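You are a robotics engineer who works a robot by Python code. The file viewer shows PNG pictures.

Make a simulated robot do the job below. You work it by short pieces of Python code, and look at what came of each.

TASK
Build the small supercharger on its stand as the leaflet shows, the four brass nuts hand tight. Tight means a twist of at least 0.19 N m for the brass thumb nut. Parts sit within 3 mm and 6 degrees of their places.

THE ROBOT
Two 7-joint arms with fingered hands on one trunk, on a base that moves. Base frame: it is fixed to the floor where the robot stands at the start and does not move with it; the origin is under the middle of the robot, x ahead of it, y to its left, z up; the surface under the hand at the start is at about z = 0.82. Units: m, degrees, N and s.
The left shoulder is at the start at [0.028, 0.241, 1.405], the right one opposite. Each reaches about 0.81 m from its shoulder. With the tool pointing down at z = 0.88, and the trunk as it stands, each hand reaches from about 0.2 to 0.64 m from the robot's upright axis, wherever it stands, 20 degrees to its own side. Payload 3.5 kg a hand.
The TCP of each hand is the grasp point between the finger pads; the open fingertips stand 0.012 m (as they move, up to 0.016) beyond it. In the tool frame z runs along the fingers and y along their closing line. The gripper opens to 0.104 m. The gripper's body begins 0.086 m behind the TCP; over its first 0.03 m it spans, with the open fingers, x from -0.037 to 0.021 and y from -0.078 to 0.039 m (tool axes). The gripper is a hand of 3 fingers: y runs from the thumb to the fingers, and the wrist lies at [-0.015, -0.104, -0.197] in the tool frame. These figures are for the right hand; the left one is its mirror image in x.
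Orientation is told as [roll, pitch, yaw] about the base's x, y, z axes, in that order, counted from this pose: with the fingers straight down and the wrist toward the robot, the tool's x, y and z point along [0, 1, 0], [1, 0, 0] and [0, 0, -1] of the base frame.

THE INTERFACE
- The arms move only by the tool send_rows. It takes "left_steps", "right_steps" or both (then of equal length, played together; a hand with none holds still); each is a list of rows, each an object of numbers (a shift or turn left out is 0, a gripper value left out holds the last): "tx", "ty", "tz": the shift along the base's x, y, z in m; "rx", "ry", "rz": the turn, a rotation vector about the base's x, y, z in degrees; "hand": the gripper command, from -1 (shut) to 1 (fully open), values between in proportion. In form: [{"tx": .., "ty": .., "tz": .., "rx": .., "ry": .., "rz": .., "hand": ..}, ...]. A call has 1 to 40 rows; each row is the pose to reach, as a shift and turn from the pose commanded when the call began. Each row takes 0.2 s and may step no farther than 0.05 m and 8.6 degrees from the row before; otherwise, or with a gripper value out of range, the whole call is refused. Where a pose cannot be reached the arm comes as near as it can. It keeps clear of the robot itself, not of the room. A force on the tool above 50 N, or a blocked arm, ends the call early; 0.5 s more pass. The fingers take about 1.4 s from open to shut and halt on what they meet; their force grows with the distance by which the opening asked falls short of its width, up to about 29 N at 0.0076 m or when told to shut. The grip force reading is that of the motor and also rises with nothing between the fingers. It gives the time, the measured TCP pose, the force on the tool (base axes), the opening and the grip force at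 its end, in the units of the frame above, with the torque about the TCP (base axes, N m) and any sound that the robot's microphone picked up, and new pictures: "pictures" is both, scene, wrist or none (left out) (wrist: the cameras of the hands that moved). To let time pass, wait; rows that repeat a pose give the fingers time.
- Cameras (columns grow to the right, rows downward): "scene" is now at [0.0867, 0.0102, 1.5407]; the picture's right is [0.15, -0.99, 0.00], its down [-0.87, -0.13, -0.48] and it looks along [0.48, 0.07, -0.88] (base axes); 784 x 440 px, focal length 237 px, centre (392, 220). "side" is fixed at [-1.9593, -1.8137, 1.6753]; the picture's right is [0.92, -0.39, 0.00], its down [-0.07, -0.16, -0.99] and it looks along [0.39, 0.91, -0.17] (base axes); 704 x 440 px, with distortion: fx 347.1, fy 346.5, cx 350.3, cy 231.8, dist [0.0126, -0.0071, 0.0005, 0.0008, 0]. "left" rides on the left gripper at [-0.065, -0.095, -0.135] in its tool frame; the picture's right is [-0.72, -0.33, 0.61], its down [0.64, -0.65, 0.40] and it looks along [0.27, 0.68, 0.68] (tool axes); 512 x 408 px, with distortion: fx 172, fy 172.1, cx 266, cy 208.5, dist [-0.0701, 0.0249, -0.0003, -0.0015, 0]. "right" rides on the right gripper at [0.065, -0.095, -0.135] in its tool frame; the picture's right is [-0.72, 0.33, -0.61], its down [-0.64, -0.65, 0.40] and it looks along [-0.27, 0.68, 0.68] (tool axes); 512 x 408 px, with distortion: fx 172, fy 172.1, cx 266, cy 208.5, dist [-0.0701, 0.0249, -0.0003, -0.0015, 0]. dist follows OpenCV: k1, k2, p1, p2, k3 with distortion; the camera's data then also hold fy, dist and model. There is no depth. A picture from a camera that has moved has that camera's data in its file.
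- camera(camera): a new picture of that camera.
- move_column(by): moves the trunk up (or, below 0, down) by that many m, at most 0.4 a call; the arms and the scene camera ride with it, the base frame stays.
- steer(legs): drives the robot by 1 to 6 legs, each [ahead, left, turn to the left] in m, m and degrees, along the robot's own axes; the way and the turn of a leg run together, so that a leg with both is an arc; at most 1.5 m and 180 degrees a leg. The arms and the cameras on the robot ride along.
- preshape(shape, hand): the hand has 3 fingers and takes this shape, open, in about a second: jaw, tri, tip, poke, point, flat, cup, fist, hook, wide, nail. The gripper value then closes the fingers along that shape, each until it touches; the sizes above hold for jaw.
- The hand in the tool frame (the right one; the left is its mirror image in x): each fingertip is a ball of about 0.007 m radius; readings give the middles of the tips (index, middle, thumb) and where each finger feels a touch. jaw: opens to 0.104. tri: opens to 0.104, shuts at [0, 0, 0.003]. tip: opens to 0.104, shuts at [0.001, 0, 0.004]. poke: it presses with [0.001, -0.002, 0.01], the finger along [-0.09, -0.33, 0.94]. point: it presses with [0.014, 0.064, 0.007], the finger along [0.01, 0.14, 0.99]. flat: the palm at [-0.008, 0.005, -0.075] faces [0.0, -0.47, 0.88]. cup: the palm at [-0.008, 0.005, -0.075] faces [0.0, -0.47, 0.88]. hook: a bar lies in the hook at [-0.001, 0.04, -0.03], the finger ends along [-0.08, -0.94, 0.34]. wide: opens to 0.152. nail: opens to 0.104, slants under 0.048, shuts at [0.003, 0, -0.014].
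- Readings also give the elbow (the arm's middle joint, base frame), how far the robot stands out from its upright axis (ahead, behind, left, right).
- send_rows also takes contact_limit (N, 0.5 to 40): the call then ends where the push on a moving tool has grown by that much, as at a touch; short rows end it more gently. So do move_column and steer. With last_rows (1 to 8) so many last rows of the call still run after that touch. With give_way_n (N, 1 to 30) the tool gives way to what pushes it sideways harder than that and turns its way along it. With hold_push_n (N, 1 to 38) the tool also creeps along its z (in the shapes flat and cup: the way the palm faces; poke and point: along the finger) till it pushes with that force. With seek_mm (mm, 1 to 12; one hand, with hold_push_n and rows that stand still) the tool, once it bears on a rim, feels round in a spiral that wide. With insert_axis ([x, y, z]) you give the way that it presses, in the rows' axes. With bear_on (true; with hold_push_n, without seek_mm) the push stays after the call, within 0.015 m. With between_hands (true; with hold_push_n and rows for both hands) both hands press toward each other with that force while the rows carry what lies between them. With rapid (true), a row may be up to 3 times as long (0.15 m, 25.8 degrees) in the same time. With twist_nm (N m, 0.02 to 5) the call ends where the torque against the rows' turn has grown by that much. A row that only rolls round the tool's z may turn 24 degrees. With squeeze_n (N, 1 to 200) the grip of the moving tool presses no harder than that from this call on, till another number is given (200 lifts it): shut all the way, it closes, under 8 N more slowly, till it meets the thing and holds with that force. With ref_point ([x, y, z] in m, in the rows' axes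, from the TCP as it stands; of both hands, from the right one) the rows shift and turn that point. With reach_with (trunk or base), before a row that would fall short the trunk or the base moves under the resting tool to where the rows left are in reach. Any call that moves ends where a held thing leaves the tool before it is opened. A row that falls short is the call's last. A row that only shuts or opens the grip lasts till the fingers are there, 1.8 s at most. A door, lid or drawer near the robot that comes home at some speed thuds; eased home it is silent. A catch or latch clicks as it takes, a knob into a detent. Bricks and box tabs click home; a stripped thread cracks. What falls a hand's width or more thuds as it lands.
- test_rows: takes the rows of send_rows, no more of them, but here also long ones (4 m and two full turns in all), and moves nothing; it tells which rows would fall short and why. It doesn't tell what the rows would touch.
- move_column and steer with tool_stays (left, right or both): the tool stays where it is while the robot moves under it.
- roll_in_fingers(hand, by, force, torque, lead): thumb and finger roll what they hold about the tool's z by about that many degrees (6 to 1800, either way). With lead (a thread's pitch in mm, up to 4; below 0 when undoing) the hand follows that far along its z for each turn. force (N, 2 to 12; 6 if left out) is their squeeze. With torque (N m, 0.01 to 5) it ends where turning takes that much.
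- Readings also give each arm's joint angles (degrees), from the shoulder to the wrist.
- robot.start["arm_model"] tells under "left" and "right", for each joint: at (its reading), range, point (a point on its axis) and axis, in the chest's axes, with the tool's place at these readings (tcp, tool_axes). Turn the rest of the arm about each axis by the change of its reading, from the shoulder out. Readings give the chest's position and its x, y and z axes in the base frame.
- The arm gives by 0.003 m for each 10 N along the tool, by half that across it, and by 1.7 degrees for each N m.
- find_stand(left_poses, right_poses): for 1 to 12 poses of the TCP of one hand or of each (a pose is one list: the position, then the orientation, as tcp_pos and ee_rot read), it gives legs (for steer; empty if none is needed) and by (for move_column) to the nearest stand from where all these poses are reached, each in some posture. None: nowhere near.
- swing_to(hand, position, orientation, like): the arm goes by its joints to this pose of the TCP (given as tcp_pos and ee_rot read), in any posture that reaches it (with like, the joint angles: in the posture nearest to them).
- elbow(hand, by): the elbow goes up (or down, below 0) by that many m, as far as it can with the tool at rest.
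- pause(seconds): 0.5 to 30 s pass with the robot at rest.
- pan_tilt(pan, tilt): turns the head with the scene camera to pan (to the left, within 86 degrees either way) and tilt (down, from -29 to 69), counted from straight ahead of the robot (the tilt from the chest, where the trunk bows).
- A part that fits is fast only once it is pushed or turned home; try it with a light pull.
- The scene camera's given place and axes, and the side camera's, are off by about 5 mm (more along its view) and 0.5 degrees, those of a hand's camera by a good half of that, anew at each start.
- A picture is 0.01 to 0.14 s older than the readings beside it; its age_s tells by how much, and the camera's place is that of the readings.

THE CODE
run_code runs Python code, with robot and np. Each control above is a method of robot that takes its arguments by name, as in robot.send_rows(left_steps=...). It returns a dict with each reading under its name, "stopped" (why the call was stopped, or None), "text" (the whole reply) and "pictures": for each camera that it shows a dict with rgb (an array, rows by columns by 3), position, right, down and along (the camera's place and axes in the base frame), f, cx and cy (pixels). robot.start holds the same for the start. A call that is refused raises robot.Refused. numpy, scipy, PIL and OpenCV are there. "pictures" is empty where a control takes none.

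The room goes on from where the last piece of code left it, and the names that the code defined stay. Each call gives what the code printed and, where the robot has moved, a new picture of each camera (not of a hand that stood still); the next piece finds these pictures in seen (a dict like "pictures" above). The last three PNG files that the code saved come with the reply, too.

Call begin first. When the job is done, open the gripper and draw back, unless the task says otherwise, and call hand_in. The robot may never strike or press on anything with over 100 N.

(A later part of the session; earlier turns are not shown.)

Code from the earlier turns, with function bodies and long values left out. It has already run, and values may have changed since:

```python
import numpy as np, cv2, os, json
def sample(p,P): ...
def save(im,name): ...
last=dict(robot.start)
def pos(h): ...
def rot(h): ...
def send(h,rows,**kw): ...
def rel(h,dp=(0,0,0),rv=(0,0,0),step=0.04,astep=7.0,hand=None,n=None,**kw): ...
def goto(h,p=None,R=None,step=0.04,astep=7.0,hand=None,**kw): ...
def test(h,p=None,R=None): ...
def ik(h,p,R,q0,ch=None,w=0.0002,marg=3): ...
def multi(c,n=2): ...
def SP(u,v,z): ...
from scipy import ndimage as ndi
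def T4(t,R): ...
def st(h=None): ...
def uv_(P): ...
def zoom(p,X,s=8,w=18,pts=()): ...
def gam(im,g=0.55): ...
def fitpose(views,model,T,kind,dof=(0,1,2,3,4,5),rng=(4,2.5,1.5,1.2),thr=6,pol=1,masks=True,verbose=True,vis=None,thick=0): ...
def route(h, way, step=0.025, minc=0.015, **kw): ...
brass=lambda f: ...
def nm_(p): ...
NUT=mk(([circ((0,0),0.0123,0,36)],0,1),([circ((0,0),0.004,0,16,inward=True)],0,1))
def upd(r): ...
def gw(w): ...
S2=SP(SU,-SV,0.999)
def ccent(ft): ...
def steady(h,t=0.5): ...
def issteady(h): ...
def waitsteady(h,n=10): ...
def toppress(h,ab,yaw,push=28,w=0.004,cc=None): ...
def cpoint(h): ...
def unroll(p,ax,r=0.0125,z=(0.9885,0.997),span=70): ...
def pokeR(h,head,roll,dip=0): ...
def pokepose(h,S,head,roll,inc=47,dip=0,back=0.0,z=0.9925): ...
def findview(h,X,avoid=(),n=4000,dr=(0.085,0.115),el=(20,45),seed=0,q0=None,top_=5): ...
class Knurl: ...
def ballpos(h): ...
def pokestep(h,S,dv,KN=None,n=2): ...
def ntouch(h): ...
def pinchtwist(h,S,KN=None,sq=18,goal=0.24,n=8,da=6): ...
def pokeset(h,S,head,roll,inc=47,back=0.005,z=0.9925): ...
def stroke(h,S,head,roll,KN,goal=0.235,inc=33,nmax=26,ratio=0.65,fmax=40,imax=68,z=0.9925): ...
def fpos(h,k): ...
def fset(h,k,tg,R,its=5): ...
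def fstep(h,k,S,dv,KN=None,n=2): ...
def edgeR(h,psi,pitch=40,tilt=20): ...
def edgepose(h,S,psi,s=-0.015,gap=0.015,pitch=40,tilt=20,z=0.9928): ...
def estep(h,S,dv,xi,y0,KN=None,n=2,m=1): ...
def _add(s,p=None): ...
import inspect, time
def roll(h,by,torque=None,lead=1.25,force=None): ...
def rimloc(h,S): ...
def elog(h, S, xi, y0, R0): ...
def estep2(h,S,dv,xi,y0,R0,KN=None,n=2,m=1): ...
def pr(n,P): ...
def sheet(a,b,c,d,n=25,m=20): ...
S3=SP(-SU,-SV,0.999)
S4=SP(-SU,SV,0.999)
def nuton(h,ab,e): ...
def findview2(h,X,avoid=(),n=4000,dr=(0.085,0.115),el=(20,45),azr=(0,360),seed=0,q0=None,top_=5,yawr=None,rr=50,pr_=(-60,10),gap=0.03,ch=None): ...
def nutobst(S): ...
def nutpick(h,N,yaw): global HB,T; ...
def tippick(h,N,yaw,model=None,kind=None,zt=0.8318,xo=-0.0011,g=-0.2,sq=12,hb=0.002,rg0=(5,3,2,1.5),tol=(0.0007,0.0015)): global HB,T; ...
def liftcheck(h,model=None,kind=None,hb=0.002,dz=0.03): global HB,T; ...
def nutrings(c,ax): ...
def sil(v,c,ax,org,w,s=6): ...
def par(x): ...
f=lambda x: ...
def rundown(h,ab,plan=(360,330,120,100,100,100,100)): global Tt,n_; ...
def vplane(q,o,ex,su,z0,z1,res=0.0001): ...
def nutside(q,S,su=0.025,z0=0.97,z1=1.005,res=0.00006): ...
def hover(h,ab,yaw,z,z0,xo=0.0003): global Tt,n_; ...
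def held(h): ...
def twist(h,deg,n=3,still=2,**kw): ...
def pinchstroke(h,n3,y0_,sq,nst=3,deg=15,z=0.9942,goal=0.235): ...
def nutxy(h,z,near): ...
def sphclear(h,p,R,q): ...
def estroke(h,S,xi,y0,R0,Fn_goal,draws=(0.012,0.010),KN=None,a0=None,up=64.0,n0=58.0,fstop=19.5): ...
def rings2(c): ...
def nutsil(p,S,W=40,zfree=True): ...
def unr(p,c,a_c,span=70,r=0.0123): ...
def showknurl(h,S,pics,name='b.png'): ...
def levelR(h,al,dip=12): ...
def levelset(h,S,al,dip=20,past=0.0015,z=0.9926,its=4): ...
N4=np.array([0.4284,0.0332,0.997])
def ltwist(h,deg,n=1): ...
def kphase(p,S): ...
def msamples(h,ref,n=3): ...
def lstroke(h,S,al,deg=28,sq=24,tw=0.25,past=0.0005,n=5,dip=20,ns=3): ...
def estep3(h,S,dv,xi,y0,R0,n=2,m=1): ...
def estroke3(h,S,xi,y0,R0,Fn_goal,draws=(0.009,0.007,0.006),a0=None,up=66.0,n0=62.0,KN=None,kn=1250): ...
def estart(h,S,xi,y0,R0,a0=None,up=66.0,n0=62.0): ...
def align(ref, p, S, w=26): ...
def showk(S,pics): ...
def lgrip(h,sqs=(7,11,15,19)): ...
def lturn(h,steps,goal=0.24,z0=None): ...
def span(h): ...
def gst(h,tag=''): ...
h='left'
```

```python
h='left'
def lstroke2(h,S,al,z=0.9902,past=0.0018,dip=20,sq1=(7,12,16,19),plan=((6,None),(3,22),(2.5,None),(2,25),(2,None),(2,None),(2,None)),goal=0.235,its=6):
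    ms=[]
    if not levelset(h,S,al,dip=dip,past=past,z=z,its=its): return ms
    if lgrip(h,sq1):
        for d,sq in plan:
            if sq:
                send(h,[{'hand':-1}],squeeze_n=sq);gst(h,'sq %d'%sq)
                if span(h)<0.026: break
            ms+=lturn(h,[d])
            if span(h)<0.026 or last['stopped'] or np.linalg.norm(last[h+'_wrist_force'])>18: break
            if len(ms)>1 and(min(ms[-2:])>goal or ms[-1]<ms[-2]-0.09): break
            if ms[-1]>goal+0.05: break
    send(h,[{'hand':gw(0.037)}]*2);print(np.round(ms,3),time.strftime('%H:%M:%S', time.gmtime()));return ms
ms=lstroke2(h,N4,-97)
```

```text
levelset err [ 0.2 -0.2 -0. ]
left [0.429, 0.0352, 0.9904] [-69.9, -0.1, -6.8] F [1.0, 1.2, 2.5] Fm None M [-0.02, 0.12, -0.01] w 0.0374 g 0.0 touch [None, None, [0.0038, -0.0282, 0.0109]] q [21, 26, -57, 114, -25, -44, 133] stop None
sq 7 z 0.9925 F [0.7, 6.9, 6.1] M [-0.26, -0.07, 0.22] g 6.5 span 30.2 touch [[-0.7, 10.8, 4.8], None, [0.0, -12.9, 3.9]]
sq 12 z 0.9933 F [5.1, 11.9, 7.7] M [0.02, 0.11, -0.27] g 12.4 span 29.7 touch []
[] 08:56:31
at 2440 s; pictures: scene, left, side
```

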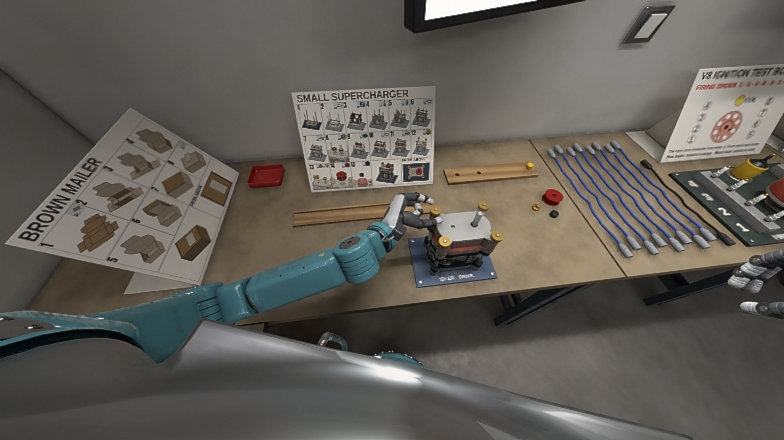

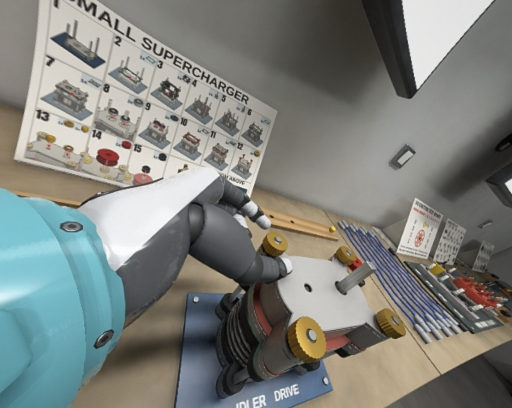

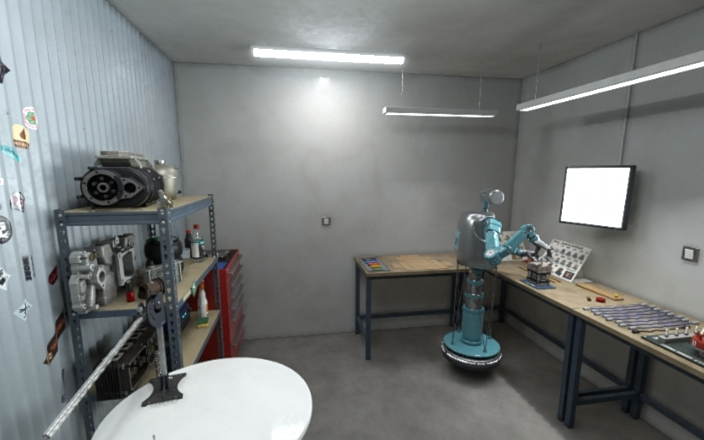

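```python
h='left'
rel(h,-rot(h)[:,2]*0.045+[0,0,0.004],step=0.015)
R=levelR(h,-140,10);print(test(h,np.r_[N4[:2],0.992]-R[:,2]*0.04,R)[:500])
ok=route(h,[(np.r_[N4[:2],0.993]-R[:,2]*0.04,R)],step=0.02,minc=0.02);st(h)
if ok and levelset(h,N4,-140,dip=10,past=0.0015,z=0.9903):
    p=multi(h,2);q=nm_(p);t=fitpose([q],NUT,T4(N4,np.eye(3)),brass,dof=(0,1),rng=(2.5,1.5),thr=4);save(gam(zoom(q,t[:3,3],s=10,w=45,pts=NUT[0]+t[:3,3]),0.7),'a.png')
    print(test(h,pos(h),levelR(h,-165,10))[:500])
```

```text
every row is in reach
left fingertips at the last pose, as now bent (base frame): [[0.473, 0.036, 0.996], [0.493, 0.094, 0.996], [0.438, 0.079, 0.996]]
worst (0.034, 'nuts', 0, array([0.454, 0.062, 1.002]))
goto err [0.0012 0.0002 0.0036] [0.  0.4 0.2]
left [0.4574, 0.0583, 0.9963] [-79.7, -0.3, -50.2] F [-0.5, 0.3, 0.8] Fm None M [-0.01, 0.01, 0.0] w 0.0376 g 0.1 touch None q [57, 39, -86, 83, 2, 26, 138] stop None
levelset err [ 0.3 -0.2 -0.6]
left [0.4295, 0.0346, 0.9916] [-80.0, 0.2, -50.2] F [0.3, -0.5, -0.7] Fm None M [-0.03, 0.02, -0.04] w 0.0376 g 0.1 touch None q [56, 35, -86, 84, 3, 21, 136] stop None
pos [0.4262 0.0309 0.997 ] yaw 90.00 tilt(x,y) 0.00 0.00 uv [-54.2  41.1] n [52] mad 0.40 sd [0.24 0.27]
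every row is in reach
left fingertips at the last pose, as now bent (base frame): [[0.434, 0.007, 0.99], [0.476, 0.051, 0.991], [0.42, 0.06, 0.991]]
at 2446 s; pictures: scene, left, side, a.png
```

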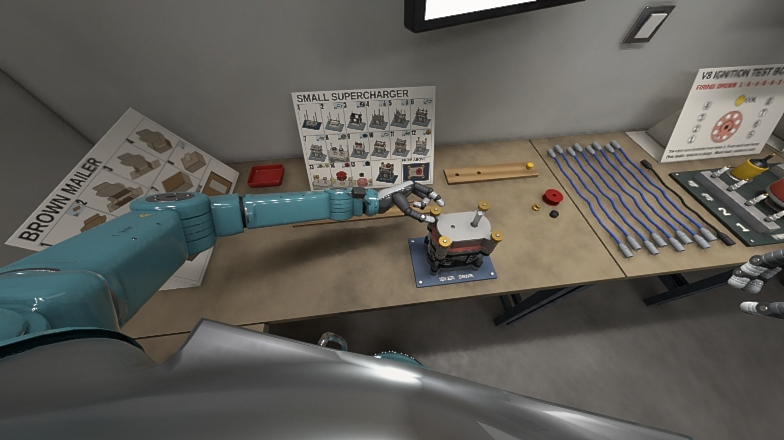

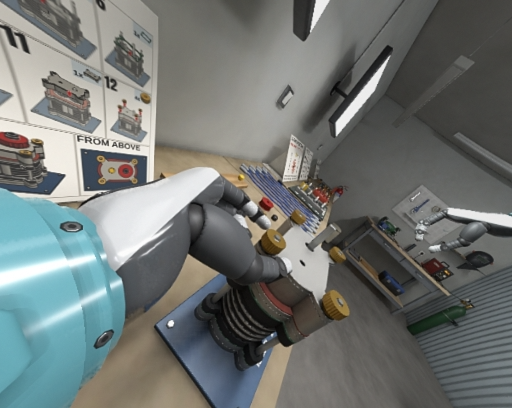

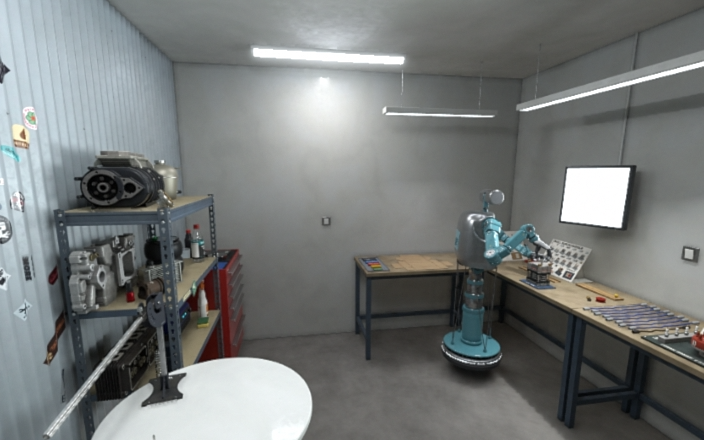

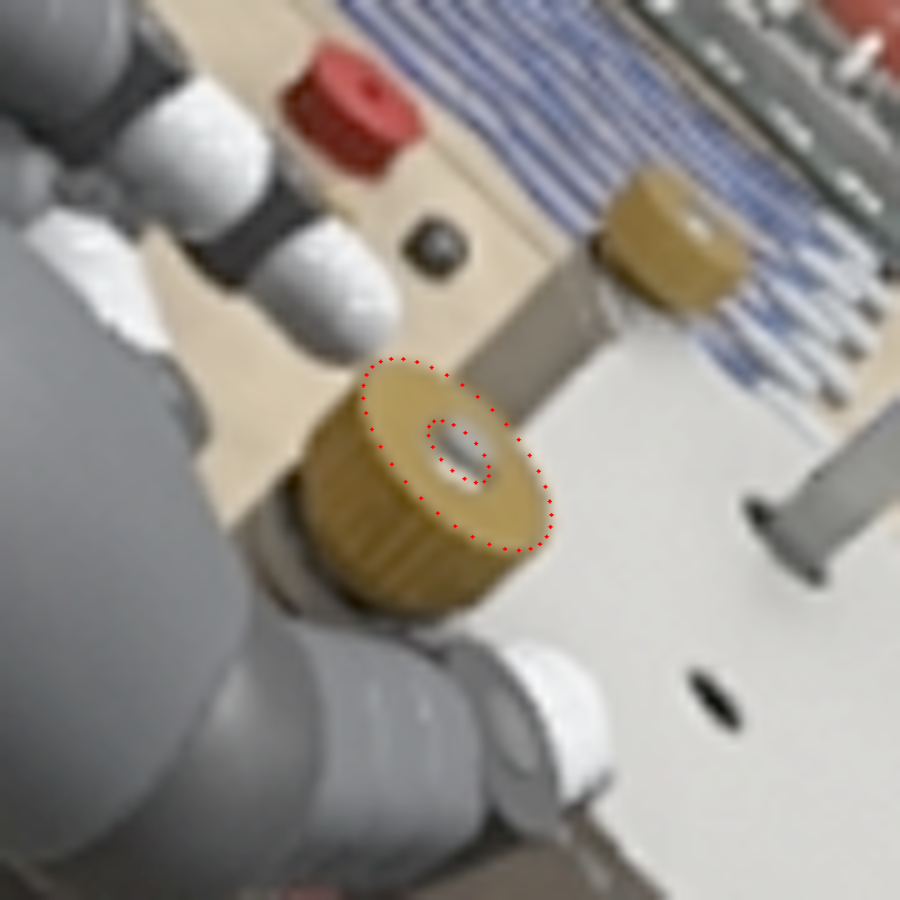

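```python
ms=lstroke2('left',N4,-140,z=0.9906,past=0.0015,dip=10,its=2)
```

```text
levelset err [ 0.3 -0.2 -0.3]
left [0.4295, 0.0346, 0.9916] [-80.0, 0.2, -50.2] F [0.3, -0.5, -0.7] Fm None M [-0.03, 0.02, -0.04] w 0.0376 g 0.1 touch None q [56, 35, -86, 84, 3, 21, 136] stop None
sq 7 z 0.9915 F [0.3, -0.7, 0.7] M [0.01, -0.01, 0.02] g 6.7 span 32.7 touch [[-2.1, 9.4, 3.8], None, [0.4, -13.6, 3.4]]
sq 12 z 0.9915 F [0.6, 0.0, 0.2] M [0.01, 0.0, 0.07] g 12.0 span 32.4 touch [[-2.1, 10.2, 3.5], None, [-0.1, -13.4, 2.3]]
sq 16 z 0.9913 F [0.5, -0.6, -0.1] M [0.01, 0.02, 0.01] g 15.7 span 32.4 touch [[-1.3, 9.4, 4.4], None, [-0.3, -12.8, 4.0]]
sq 19 z 0.9915 F [0.0, -0.9, -0.4] M [0.0, 0.02, 0.01] g 19.2 span 32.4 touch [[-2.2, 10.0, 3.8], None, [-0.6, -13.7, 1.1]]
al -145.8 Mz 0.131 ratio 9 z 0.9902 F [-0.4, 0.2, -0.1] M [-0.01, 0.01, 0.13] g 19.0 span 30.6 touch [[-1.7, 10.1, 4.2], None, [-0.5, -14.3, 1.4]]
sq 22 z 0.9912 F [-0.8, 0.5, 0.2] M [0.02, 0.01, 0.13] g 22.1 span 31.2 touch [[-1.2, 9.4, 4.5], None, [0.3, -13.6, 2.9]]
al -148.5 Mz 0.158 ratio 11 z 0.9910 F [-0.5, -0.6, -1.5] M [0.03, 0.03, 0.16] g 21.9 span 33.2 touch [[-2.8, 10.3, 4.1], None, [0.0, -14.2, 1.9]]
al -151.7 Mz -0.050 ratio 11 z 0.9914 F [-2.3, -0.6, 0.4] M [-0.02, -0.01, -0.05] g 21.8 span 29.5 touch [[-2.9, 12.4, 0.9], None, [-0.3, -10.8, 0.6]]
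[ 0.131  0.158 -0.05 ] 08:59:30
at 2456 s; pictures: scene, left, side
```

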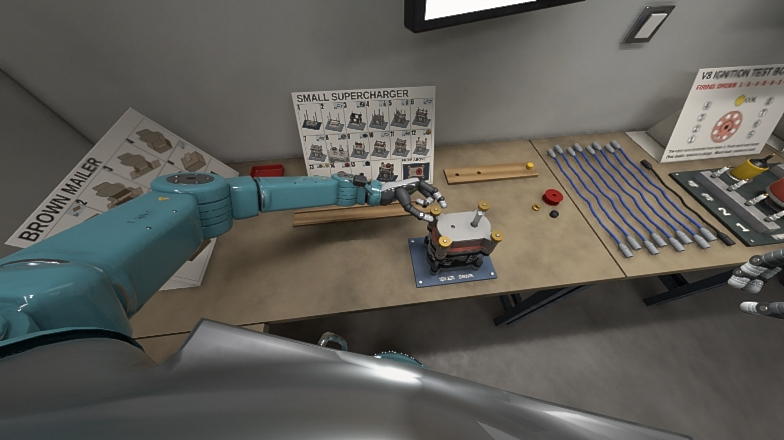

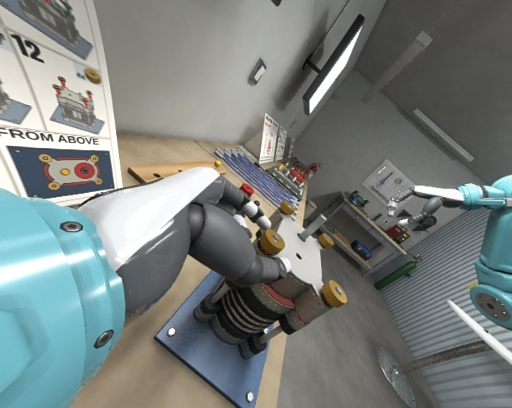

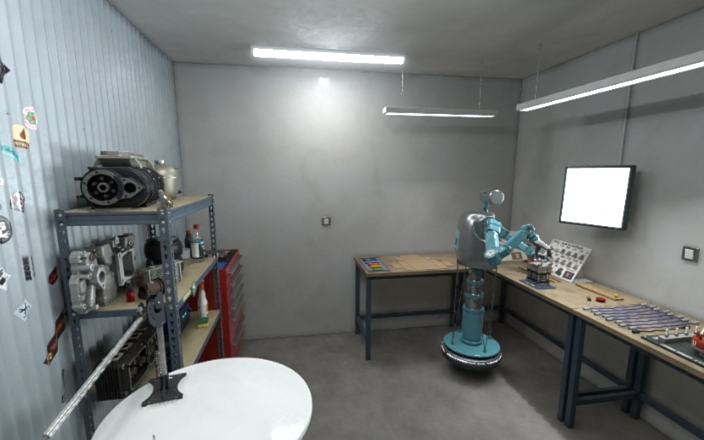

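```python
def kphase(p,S,zt=0.998,show=False):
    q=nm_(p);t=fitpose([q],NUT,T4(np.r_[S[:2],zt],np.eye(3)),brass,dof=(0,1),rng=(3,2,1.2),thr=4,verbose=False);c=t[:3,3]
    d=q['position']-c;ac=np.degrees(np.arctan2(d[1],d[0]));a=ac+np.arange(-60,60,0.25);zs=np.arange(zt-0.0018,zt-0.0082,-0.0002);A,Z=np.meshgrid(np.radians(a),zs)
    im=sample(q,np.c_[c[0]+0.0123*np.cos(A.ravel()),c[1]+0.0123*np.sin(A.ravel()),Z.ravel()]).reshape(len(zs),len(a),3).astype(float)
    ok=ndi.minimum_filter(((im[...,0]+im[...,1])/2/(im[...,2]+6)>1.4).astype(float),(7,25));w=ok*np.exp(-((a-ac)/30)**2)
    L=np.log(im[...,:2].mean(2)+5);L=L-ndi.uniform_filter1d(L,45,axis=1);z=(L*w*np.exp(2j*np.pi*a/11.25)).sum()/(w.sum()+1e-9)
    kphase.im=np.clip(128+L*ok*900,0,255).astype(np.uint8);kphase.ac=ac
    return (-np.angle(z)/2/np.pi*11.25)%11.25,abs(z)*100,w.sum()/len(zs)/4
h='left';ims=[]
for al in(-152,-149,-146,-143,-140):
    if al!=-152: goto(h,np.r_[N4[:2],0.9912]-levelR(h,al,10)[:,2]*0.002,levelR(h,al,10))
    for k in range(2):
        print(al,np.round(kphase(multi(h,3),N4),2),round(kphase.ac,1))
    ims.append(np.roll(kphase.im,int((kphase.ac-kphase.ac//60*60-30)*4),1))
save(np.dstack([cv2.resize(np.vstack(ims),None,fx=2,fy=3)]*3),'a.png')
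```

```text
-152 [ 5.86  0.37 52.92] 66.2
-152 [ 6.34  0.36 52.91] 66.2
-149 [ 6.06  1.47 52.92] 68.7
-149 [ 5.54  1.49 52.92] 68.7
-146 [ 6.25  1.11 52.92] 70.9
-146 [ 5.77  1.1  52.92] 70.9
-143 [ 5.57  1.14 52.92] 74.9
-143 [ 5.45  1.12 52.92] 74.9
-140 [ 3.88  1.51 52.92] 76.9
-140 [ 4.45  1.56 52.92] 76.8
at 2458 s; pictures: scene, left, side, a.png
```

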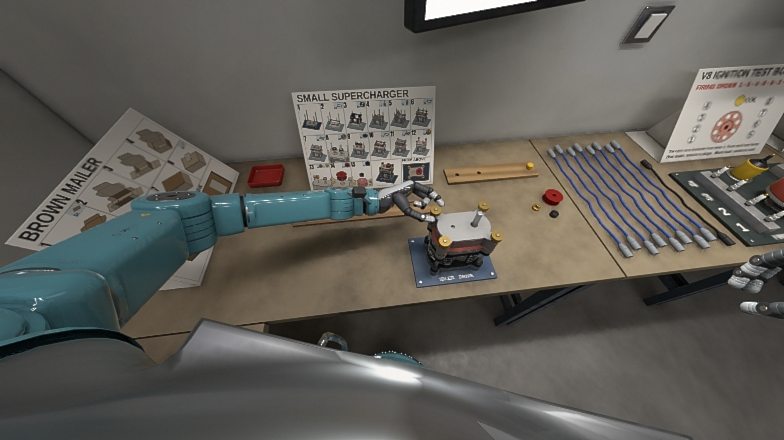

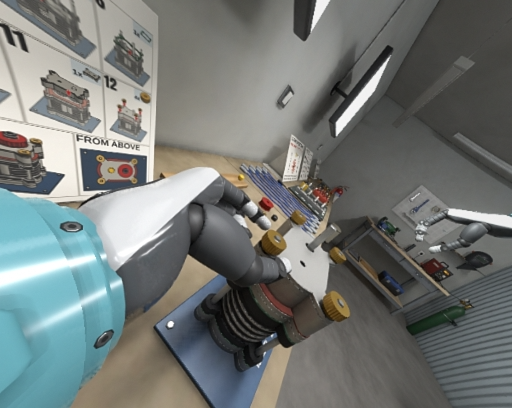

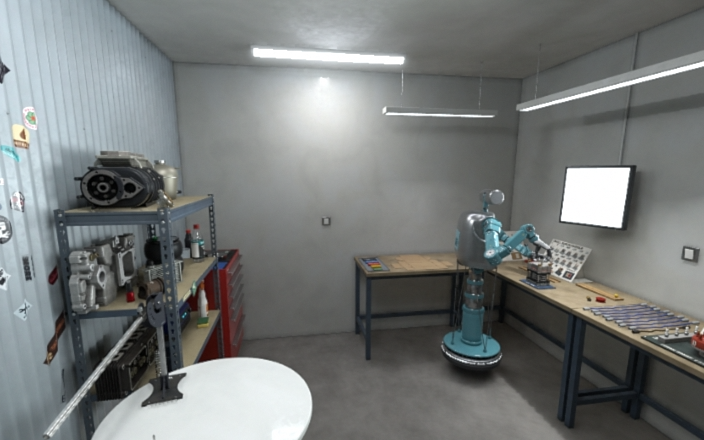

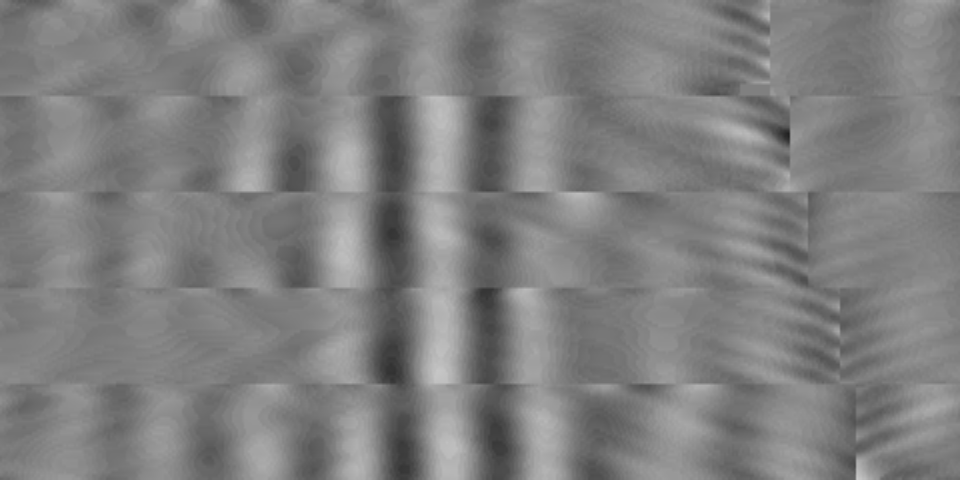

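```python
exec(inspect.getsource(kphase).replace('11.25','12.0'))
def kp(h,S,n=2):
    try:
        a=kphase(multi(h,n),S);return 'knurl %.1f (amp %.1f, %d deg seen)'%a
    except Exception as e: return 'knurl ?'
def lstroke3(h,S,al,z=0.9906,past=0.001,dip=10,sq1=(7,13,18,22),steps=(6,2.5,2,2,2,2,2,2),goal=0.235,its=4,track=True):
    ms=[]
    if not levelset(h,S,al,dip=dip,past=past,z=z,its=its): return ms
    print('open',kp(h,S,4))
    if lgrip(h,sq1):
        if track: print('     ',kp(h,S))
        for d in steps:
            ms+=lturn(h,[d])
            if track: print('     ',kp(h,S))
            if span(h)<0.026 or last['stopped'] or np.linalg.norm(last[h+'_wrist_force'])>18: break
            if len(ms)>1 and(min(ms[-2:])>goal or ms[-1]<ms[-2]-0.09): break
            if ms[-1]>goal+0.05: break
    send(h,[{'hand':gw(0.037)}]*2);print('open',kp(h,S,4));print(np.round(ms,3),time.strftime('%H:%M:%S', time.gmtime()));return ms
ms=lstroke3('left',N4,-140)
```

```text
levelset err [-0.1 -0.4 -0.2]
left [0.4313, 0.0352, 0.9904] [-79.8, -0.1, -50.2] F [0.3, -0.7, -0.2] Fm None M [0.04, 0.05, 0.04] w 0.0384 g 0.0 touch None q [56, 36, -86, 84, 3, 21, 135] stop None
open knurl 10.0 (amp 1.3, 52 deg seen)
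sq 7 z 0.9902 F [0.5, -0.5, 0.0] M [0.02, 0.02, -0.01] g 6.4 span 32.7 touch [[-1.9, 11.3, 4.3], None, [0.8, -10.9, 3.4]]
sq 13 z 0.9903 F [0.3, 0.0, -1.6] M [0.04, 0.01, 0.06] g 12.7 span 31.0 touch [[-1.8, 11.6, 4.3], None, [-0.4, -12.2, 3.1]]
sq 18 z 0.9904 F [0.1, -0.3, 0.3] M [0.0, 0.0, 0.02] g 17.6 span 30.7 touch [[-0.9, 10.6, 4.3], None, [0.0, -12.3, 2.8]]
sq 22 z 0.9905 F [-0.7, -0.6, -0.1] M [-0.06, 0.0, 0.02] g 22.0 span 30.7 touch [[-1.1, 11.5, 3.4], None, [0.1, -11.9, 2.5]]
      knurl 7.3 (amp 1.2, 34 deg seen)
al -145.9 Mz 0.166 ratio 8 z 0.9917 F [0.6, -1.2, -0.4] M [0.02, -0.02, 0.17] g 21.9 span 32.6 touch [[-0.6, 9.9, 4.4], None, [-0.3, -13.1, 1.9]]
      knurl 10.4 (amp 1.5, 28 deg seen)
al -148.3 Mz 0.184 ratio 10 z 0.9913 F [1.8, -1.2, -0.4] M [-0.03, 0.03, 0.19] g 21.4 span 30.7 touch [[-0.8, 10.0, 3.9], None, [0.5, -13.4, 2.5]]
      knurl 12.0 (amp 1.5, 28 deg seen)
al -150.1 Mz 0.134 ratio 9 z 0.9909 F [1.2, -1.5, 0.6] M [0.01, 0.03, 0.14] g 21.9 span 30.0 touch [[-1.0, 9.8, 4.5], None, [-1.2, -12.7, 2.3]]
      knurl 0.9 (amp 1.3, 26 deg seen)
al -152.1 Mz 0.171 ratio 8 z 0.9922 F [1.5, -2.3, 1.2] M [0.01, -0.02, 0.18] g 22.0 span 31.2 touch [[-1.2, 10.2, 3.9], None, [-0.9, -14.1, 2.2]]
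      knurl 1.5 (amp 0.8, 28 deg seen)
al -154.3 Mz 0.183 ratio 8 z 0.9918 F [1.6, 1.3, -0.5] M [0.02, 0.03, 0.18] g 22.0 span 34.5 touch [[-1.6, 9.9, 4.4], None, [-1.0, -13.3, -0.1]]
      knurl 2.4 (amp 1.1, 34 deg seen)
al -156.2 Mz 0.218 ratio 8 z 0.9921 F [-1.0, -0.9, 0.0] M [0.02, 0.02, 0.22] g 22.1 span 35.1 touch [[-2.5, 10.4, 4.2], None, None]
      knurl 4.2 (amp 1.4, 35 deg seen)
al -158.3 Mz 0.247 ratio 9 z 0.9919 F [0.6, -1.6, 1.0] M [0.0, -0.02, 0.25] g 21.3 span 35.1 touch [[-1.9, 9.9, 3.5], None, None]
      knurl 6.5 (amp 1.1, 31 deg seen)
al -160.3 Mz 0.234 ratio 10 z 0.9923 F [0.2, 2.0, 0.9] M [0.03, -0.02, 0.23] g 21.9 span 31.7 touch [[-1.6, 10.4, 4.5], None, [-1.2, -13.7, 2.1]]
      knurl 8.5 (amp 1.1, 21 deg seen)
open knurl 8.2 (amp 0.7, 52 deg seen)
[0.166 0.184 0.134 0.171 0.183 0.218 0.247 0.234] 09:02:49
at 2469 s; pictures: scene, left, side
```

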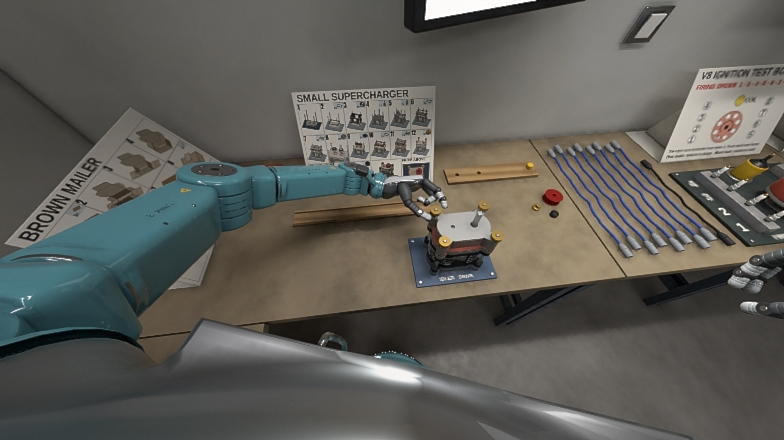

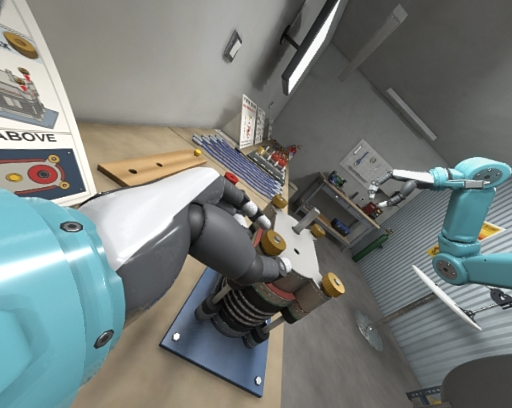

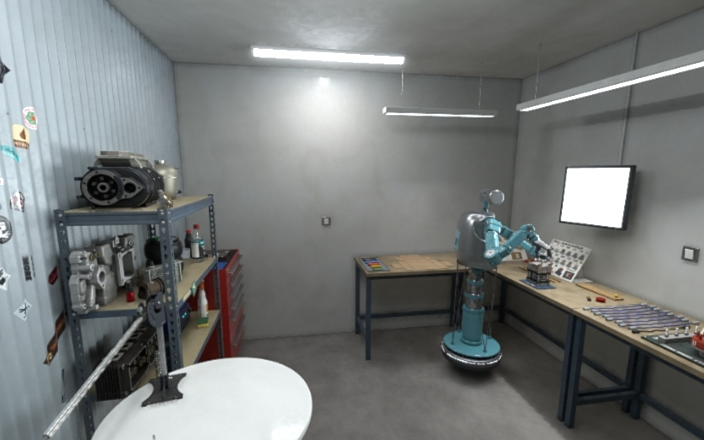

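```python
h='left'
rel(h,-rot(h)[:,2]*0.045+[0,0,0.006],step=0.015)
N3=np.r_[S3[:2]+(N4-S4)[:2]*0.5,0.997];R=levelR(h,-48,12)
ok=route(h,[(SP(-0.135,0.03,1.01),levelR(h,-115,15)),(SP(-0.125,-0.05,1.01),levelR(h,-75,15)),(np.r_[N3[:2],0.993]-R[:,2]*0.045,R)],step=0.02,minc=0.02);st(h)
if ok:
    q=nm_(multi(h,3));t=fitpose([q],NUT,T4(np.r_[S3[:2],0.998],np.eye(3)),brass,dof=(0,1),rng=(3,2,1.5),thr=4);print(S3)
    save(gam(zoom(q,t[:3,3],s=10,w=45,pts=NUT[0]+t[:3,3]),0.7),'a.png')
```

```text
worst (0.04, 'nuts', 0, array([0.465, 0.061, 1.006]))
>> left hand out of reach, approached as far as the arm can: row 5 (row 5: the arm would meet the robot's body; short by 0.006 m and 3.0 degrees) |
goto err [-0.0182  0.001  -0.0003] [0.1 0.1 9. ]
route ended early
left [0.3721, 0.1198, 1.0103] [-75.1, -0.1, 6.0] F [-0.2, -0.2, -0.3] Fm None M [0.03, -0.02, -0.01] w 0.0389 g 0.0 touch None q [-16, 15, -41, 130, -50, -39, 127] stop None
at 2474 s; pictures: scene, left, side
```

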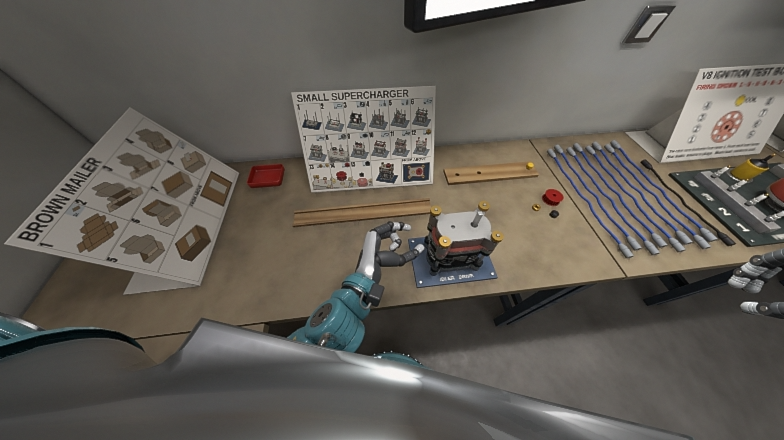

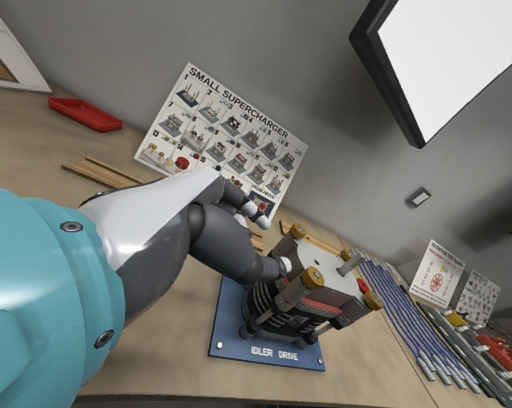

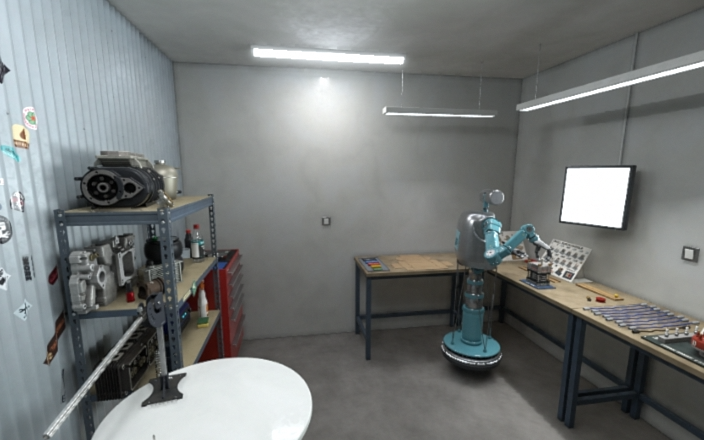

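```python
def drive_to(wp,hd=None):
    # straight legs to floor points, then a turn
    for P in wp:
        x,y,a=last['robot x, y, heading'];a=np.radians(a);d=np.array(P[:2])-[x,y]
        r=upd(robot.steer(legs=[[float(d@[np.cos(a),np.sin(a)]),float(d@[-np.sin(a),np.cos(a)]),0]]))
        if r['stopped']: print('STOP',r['stopped']);return False
    if hd is not None:
        r=upd(robot.steer(legs=[[0,0,float(hd-last['robot x, y, heading'][2])]]))
    print(last['robot x, y, heading'],uv_(np.r_[last['robot x, y, heading'][:2],0]),r['stopped']);return not r['stopped']
h='left'
goto(h,SP(-0.16,0.0,1.07),levelR(h,-88,20),step=0.02);st(h)
drive_to([SP(-0.22,-0.60,0),SP(0.0,-0.60,0)],-13.35);upd(robot.pan_tilt(pan=0,tilt=50));st();print(uv_(pos('left')),uv_(pos('right')))
for hh,S,als,q0 in(('left',S3,(-35,-50,-65,-80,-100),last['left_joint angles']),('right',S2,(55,40,25,10,-10),[10,10,-20,100,-50,-50,120])):
    q=np.array(q0,float)
    for al in als:
        q,e=ik(hh,np.r_[S[:2],0.991],levelR(hh,al,12),q);print(hh,al,q.round(),round(e,4))
```

```text
left [0.4109, 0.1409, 1.0702] [-70.4, 0.1, 2.1] F [0.7, 0.2, -0.7] Fm None M [0.02, -0.03, -0.02] w 0.0389 g 0.0 touch None q [-3, 26, -38, 144, -23, -57, 114] stop None
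[-0.212, 0.1191, -13.0] [ 0.0074 -0.6002  0.    ] None
left [0.1798, 0.0942, 1.0682] [-70.4, 0.2, 21.2] F [1.2, 0.2, 0.4] Fm None M [-0.02, 0.01, 0.02] w 0.0389 g 0.0 touch None q [-3, 26, -38, 144, -23, -57, 114] stop None
right [-0.0062, -0.3963, 1.1024] [0.0, 0.1, -27.3] F [-1.5, 0.9, 0.2] Fm None M [-0.04, -0.01, -0.01] w 0.022 g 0.0 touch None q [-16, 52, 51, 138, 60, -99, 25] stop None
[-0.0589 -0.2133  1.0682] [ 0.4613 -0.281   1.1024]
left -35 [ 10.  -8. -31.  91. -72. -51. 150.] 0.0
left -50 [ 12.   5. -34.  98. -52. -41. 142.] 0.0
left -65 [ 18.  19. -39.  99. -33. -31. 140.] 0.0
left -80 [ 29.  31. -49.  94. -20. -16. 142.] 0.0
left -100 [ 45.  37. -65.  80. -18.  11. 153.] 0.0
right 55 [ 27.  30. -46.  94. -13. -15. 133.] 0.0
right 40 [ 17.  18. -37.  99. -31. -29. 136.] 0.0
right 25 [ 12.   5. -34.  98. -51. -41. 142.] 0.0
right 10 [ 12.  -6. -34.  92. -69. -53. 151.] 0.0
right -10 [ 18. -18. -34.  75. -85. -73. 163.] 0.0
at 2482 s; pictures: scene, right, left, side
```

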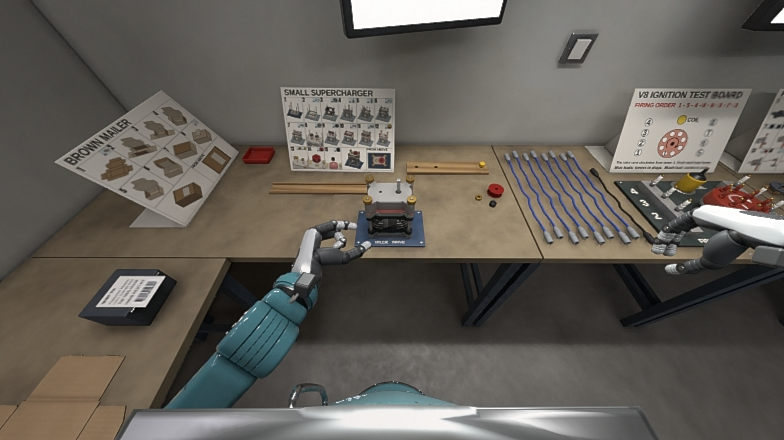

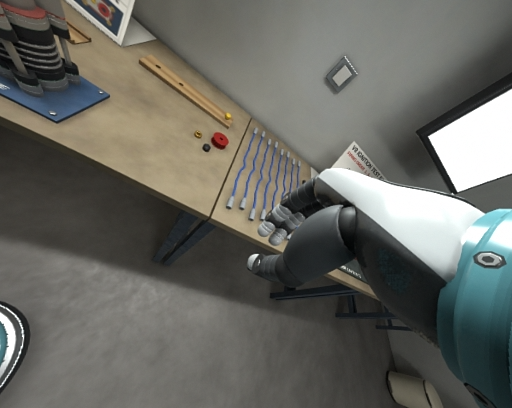

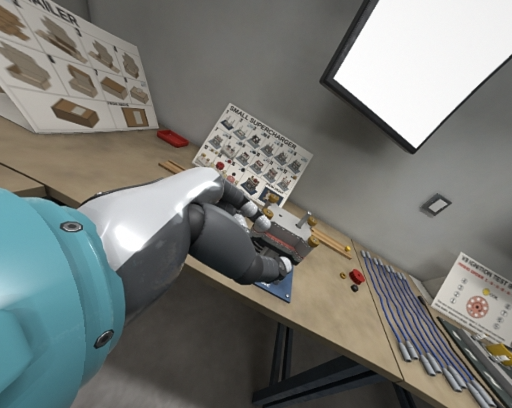

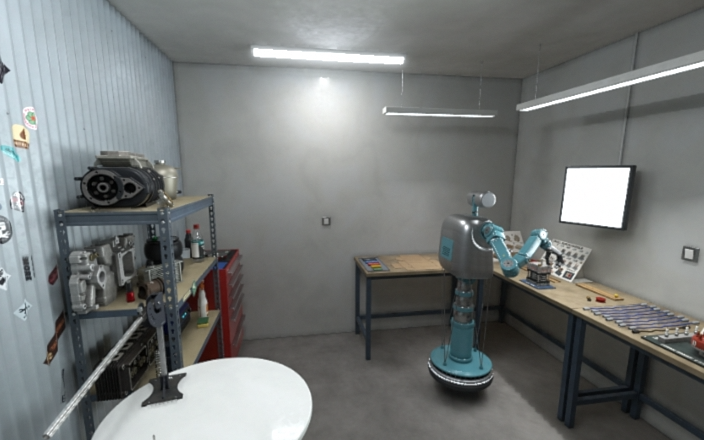

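```python
def lapproach(h,S,al,dip=12,via=()):
    R=levelR(h,al,dip)
    ok=route(h,list(via)+[(np.r_[S[:2],0.993]-R[:,2]*0.045,R)],step=0.025,minc=0.02);st(h)
    if not ok: return None
    q=nm_(multi(h,3));t=fitpose([q],NUT,T4(np.r_[S[:2],0.998],np.eye(3)),brass,dof=(0,1),rng=(4,3,2,1.5),thr=4);print('nominal',S)
    save(gam(zoom(q,t[:3,3],s=10,w=45,pts=NUT[0]+t[:3,3]),0.7),'a.png');return t[:3,3]
n3v=lapproach('left',S3,-42)
```

```text
worst (0.04, 'nuts', 0, array([0.313, 0.083, 1.002]))
left [0.3143, 0.0823, 1.0036] [-77.9, -0.1, 47.8] F [-0.7, 1.1, -0.6] Fm None M [0.0, 0.0, -0.02] w 0.0389 g 0.0 touch None q [6, 5, -36, 107, -58, -52, 144] stop None
pos [0.3468 0.0533 0.998 ] yaw 90.00 tilt(x,y) 0.00 0.00 uv [-57.6 -41.3] n [48] mad 0.27 sd [0.17 0.14]
nominal [0.3459 0.0539 0.999 ]
at 2483 s; pictures: scene, left, side, a.png
```

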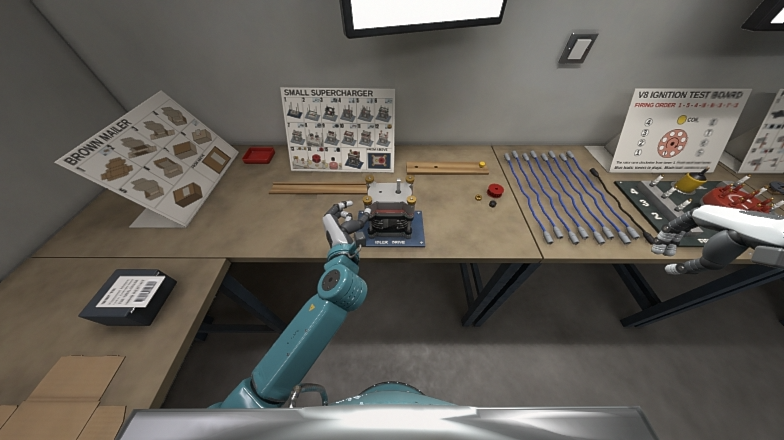

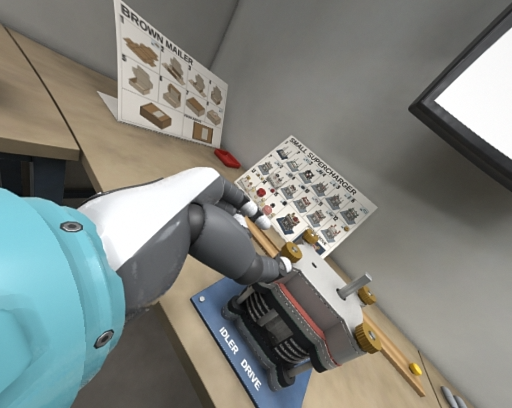

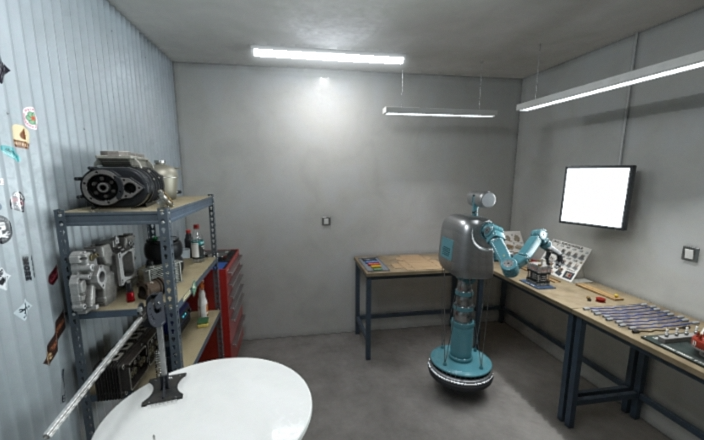

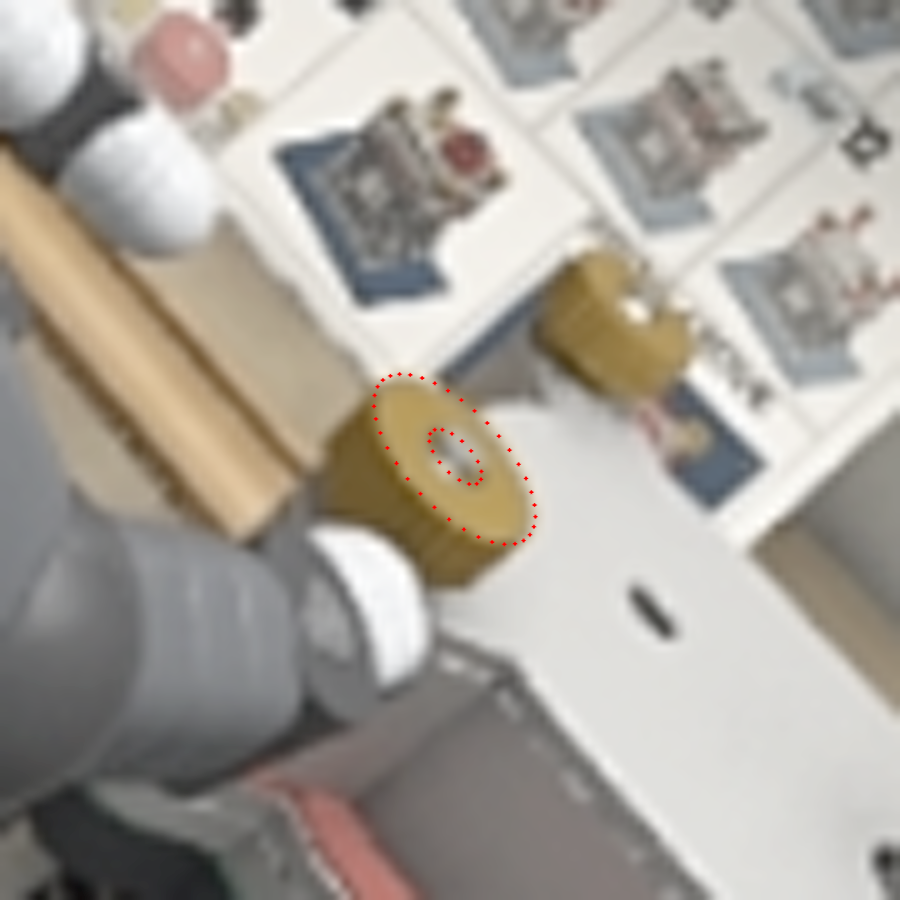

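```python
def alof(h): z=rot(h)[:,2];return np.degrees(np.arctan2(z[1],z[0]))
def lstroke4(h,S,al,rng=46,z=0.9912,past=0.001,dip=12,goal=0.255,firm=False,sqf=22,track=True,first=5):
    ms=[]
    if not levelset(h,S,al,dip=dip,past=past,z=z,its=4): return ms
    print('open',kp(h,S,3))
    if lgrip(h,(7,13,18,sqf) if firm else(7,12)):
        done=0;m=0
        while done<rng:
            if not firm and m>0.065:
                for sq in(17,sqf): send(h,[{'hand':-1}],squeeze_n=sq);gst(h,'sq %d'%sq)
                firm=True
                if span(h)<0.026: break
            d=(first if not ms else 3.5 if m<0.11 else 2) if firm else 8
            ms+=lturn(h,[d]);done+=d;m=np.mean(ms[-2:]) if firm else ms[-1]
            if track and firm: print('     ',kp(h,S))
            if span(h)<0.026 or last['stopped'] or np.linalg.norm(last[h+'_wrist_force'])>18: break
            if len(ms)>2 and np.mean(ms[-3:])>goal-0.005: break
            if len(ms)>1 and firm and ms[-1]<ms[-2]-0.11: break
            if ms[-1]>goal+0.06: break
    send(h,[{'hand':gw(0.037)}]*2);print('open',kp(h,S,3));print(np.round(ms,3),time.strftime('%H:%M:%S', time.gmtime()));return ms
N3=np.array([0.3464,0.0536,0.998])
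ms=lstroke4('left',N3,-42)
```

```text
levelset err [ 0.3  0.5 -0.3]
left [0.3448, 0.0556, 0.9917] [-77.8, 0.0, 48.3] F [0.4, -0.4, 0.9] Fm None M [0.01, 0.0, -0.01] w 0.0389 g 0.0 touch None q [12, 1, -36, 96, -60, -50, 148] stop None
open knurl 7.9 (amp 1.1, 52 deg seen)
sq 7 z 0.9915 F [0.9, -0.9, -0.1] M [0.03, 0.02, 0.05] g 6.8 span 35.0 touch [[0.0, 13.4, 3.8], None, [0.2, -10.7, 2.2]]
sq 12 z 0.9916 F [0.9, -1.5, 0.7] M [-0.03, -0.04, 0.04] g 12.5 span 33.1 touch [[-0.2, 13.7, 4.9], None, [-0.2, -10.7, 2.5]]
al -49.7 Mz -0.019 ratio 2 z 0.9928 F [-0.6, -0.1, 0.0] M [0.01, -0.02, -0.02] g 11.5 span 33.2 touch [[0.1, 12.2, 4.2], None, [-0.5, -11.4, 2.9]]
al -57.8 Mz 0.036 ratio 2 z 0.9928 F [1.4, 0.3, 0.9] M [-0.01, 0.0, 0.04] g 12.4 span 33.2 touch [[-0.7, 12.5, 3.9], None, [0.5, -10.8, 2.2]]
al -65.8 Mz -0.008 ratio 2 z 0.9931 F [-0.4, -0.3, 0.1] M [0.0, 0.03, -0.01] g 11.6 span 32.7 touch [[-0.4, 11.0, 4.2], None, [1.3, -11.0, 0.2]]
al -73.7 Mz -0.010 ratio 1 z 0.9922 F [-0.1, 0.7, -0.9] M [-0.03, 0.01, -0.01] g 11.9 span 31.7 touch [[-0.2, 11.6, 4.6], None, [0.7, -11.0, 2.3]]
al -81.6 Mz 0.020 ratio 6 z 0.9921 F [-2.4, -1.7, -0.5] M [0.01, 0.06, 0.01] g 12.3 span 32.9 touch [[0.1, 12.2, 4.3], None, [1.2, -12.9, 2.6]]
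al -89.6 Mz 0.392 ratio 15 z 0.9931 F [1.7, 8.4, 4.0] M [-0.01, -0.08, 0.4] g 12.0 span 27.4 touch [[-1.8, 11.5, 3.2], None, [-0.7, -11.6, 3.0]]
open knurl 6.9 (amp 2.0, 52 deg seen)
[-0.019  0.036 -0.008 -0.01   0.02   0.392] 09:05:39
at 2496 s; pictures: scene, left, side
```

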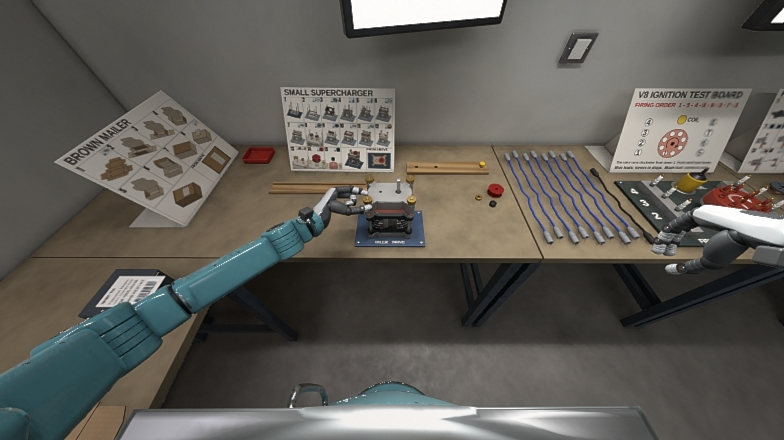

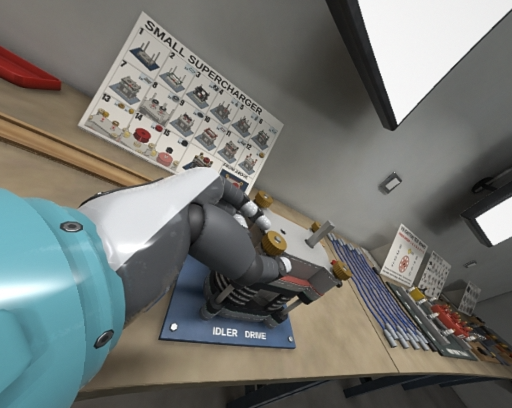

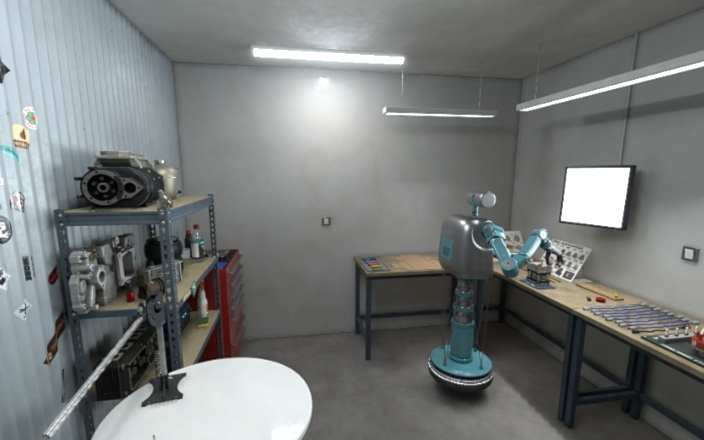

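```python
ms=lstroke4('left',N3,-42,rng=32)
```

```text
goto err [0.0014 0.0043 0.0027] [-0.1 -0.   0.3]
levelset err [-0.2 -0.6 -0.2]
left [0.3447, 0.0561, 0.9919] [-77.8, 0.0, 48.2] F [-1.0, 0.6, -0.3] Fm None M [0.01, 0.03, -0.02] w 0.0383 g 0.0 touch None q [11, -1, -33, 96, -62, -48, 146] stop None
open knurl 1.1 (amp 0.9, 52 deg seen)
sq 7 z 0.9917 F [-13.6, 12.2, 3.9] M [0.16, 0.07, 0.69] g 7.2 span 27.2 touch [[-0.4, 9.3, 4.1], None, [0.2, -12.7, 3.6]]
sq 12 z 0.9919 F [-6.3, 3.5, 1.5] M [-0.09, 0.0, -0.19] g 11.9 span 28.0 touch [[-1.0, 12.0, 5.1], None, None]
al -50.0 Mz -0.149 ratio 13 z 0.9932 F [-1.7, 1.0, 1.6] M [0.07, 0.2, -0.15] g 12.2 span 31.6 touch [[-1.1, 10.5, 4.9], None, None]
al -57.9 Mz 0.323 ratio 13 z 0.9941 F [10.3, 1.4, 8.8] M [-0.29, -0.41, 0.34] g 12.0 span 28.1 touch [[-0.9, 9.5, 4.8], None, [0.5, -12.6, 4.5]]
open knurl 10.0 (amp 0.4, 52 deg seen)
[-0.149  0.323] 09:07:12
at 2507 s; pictures: scene, left, side
```

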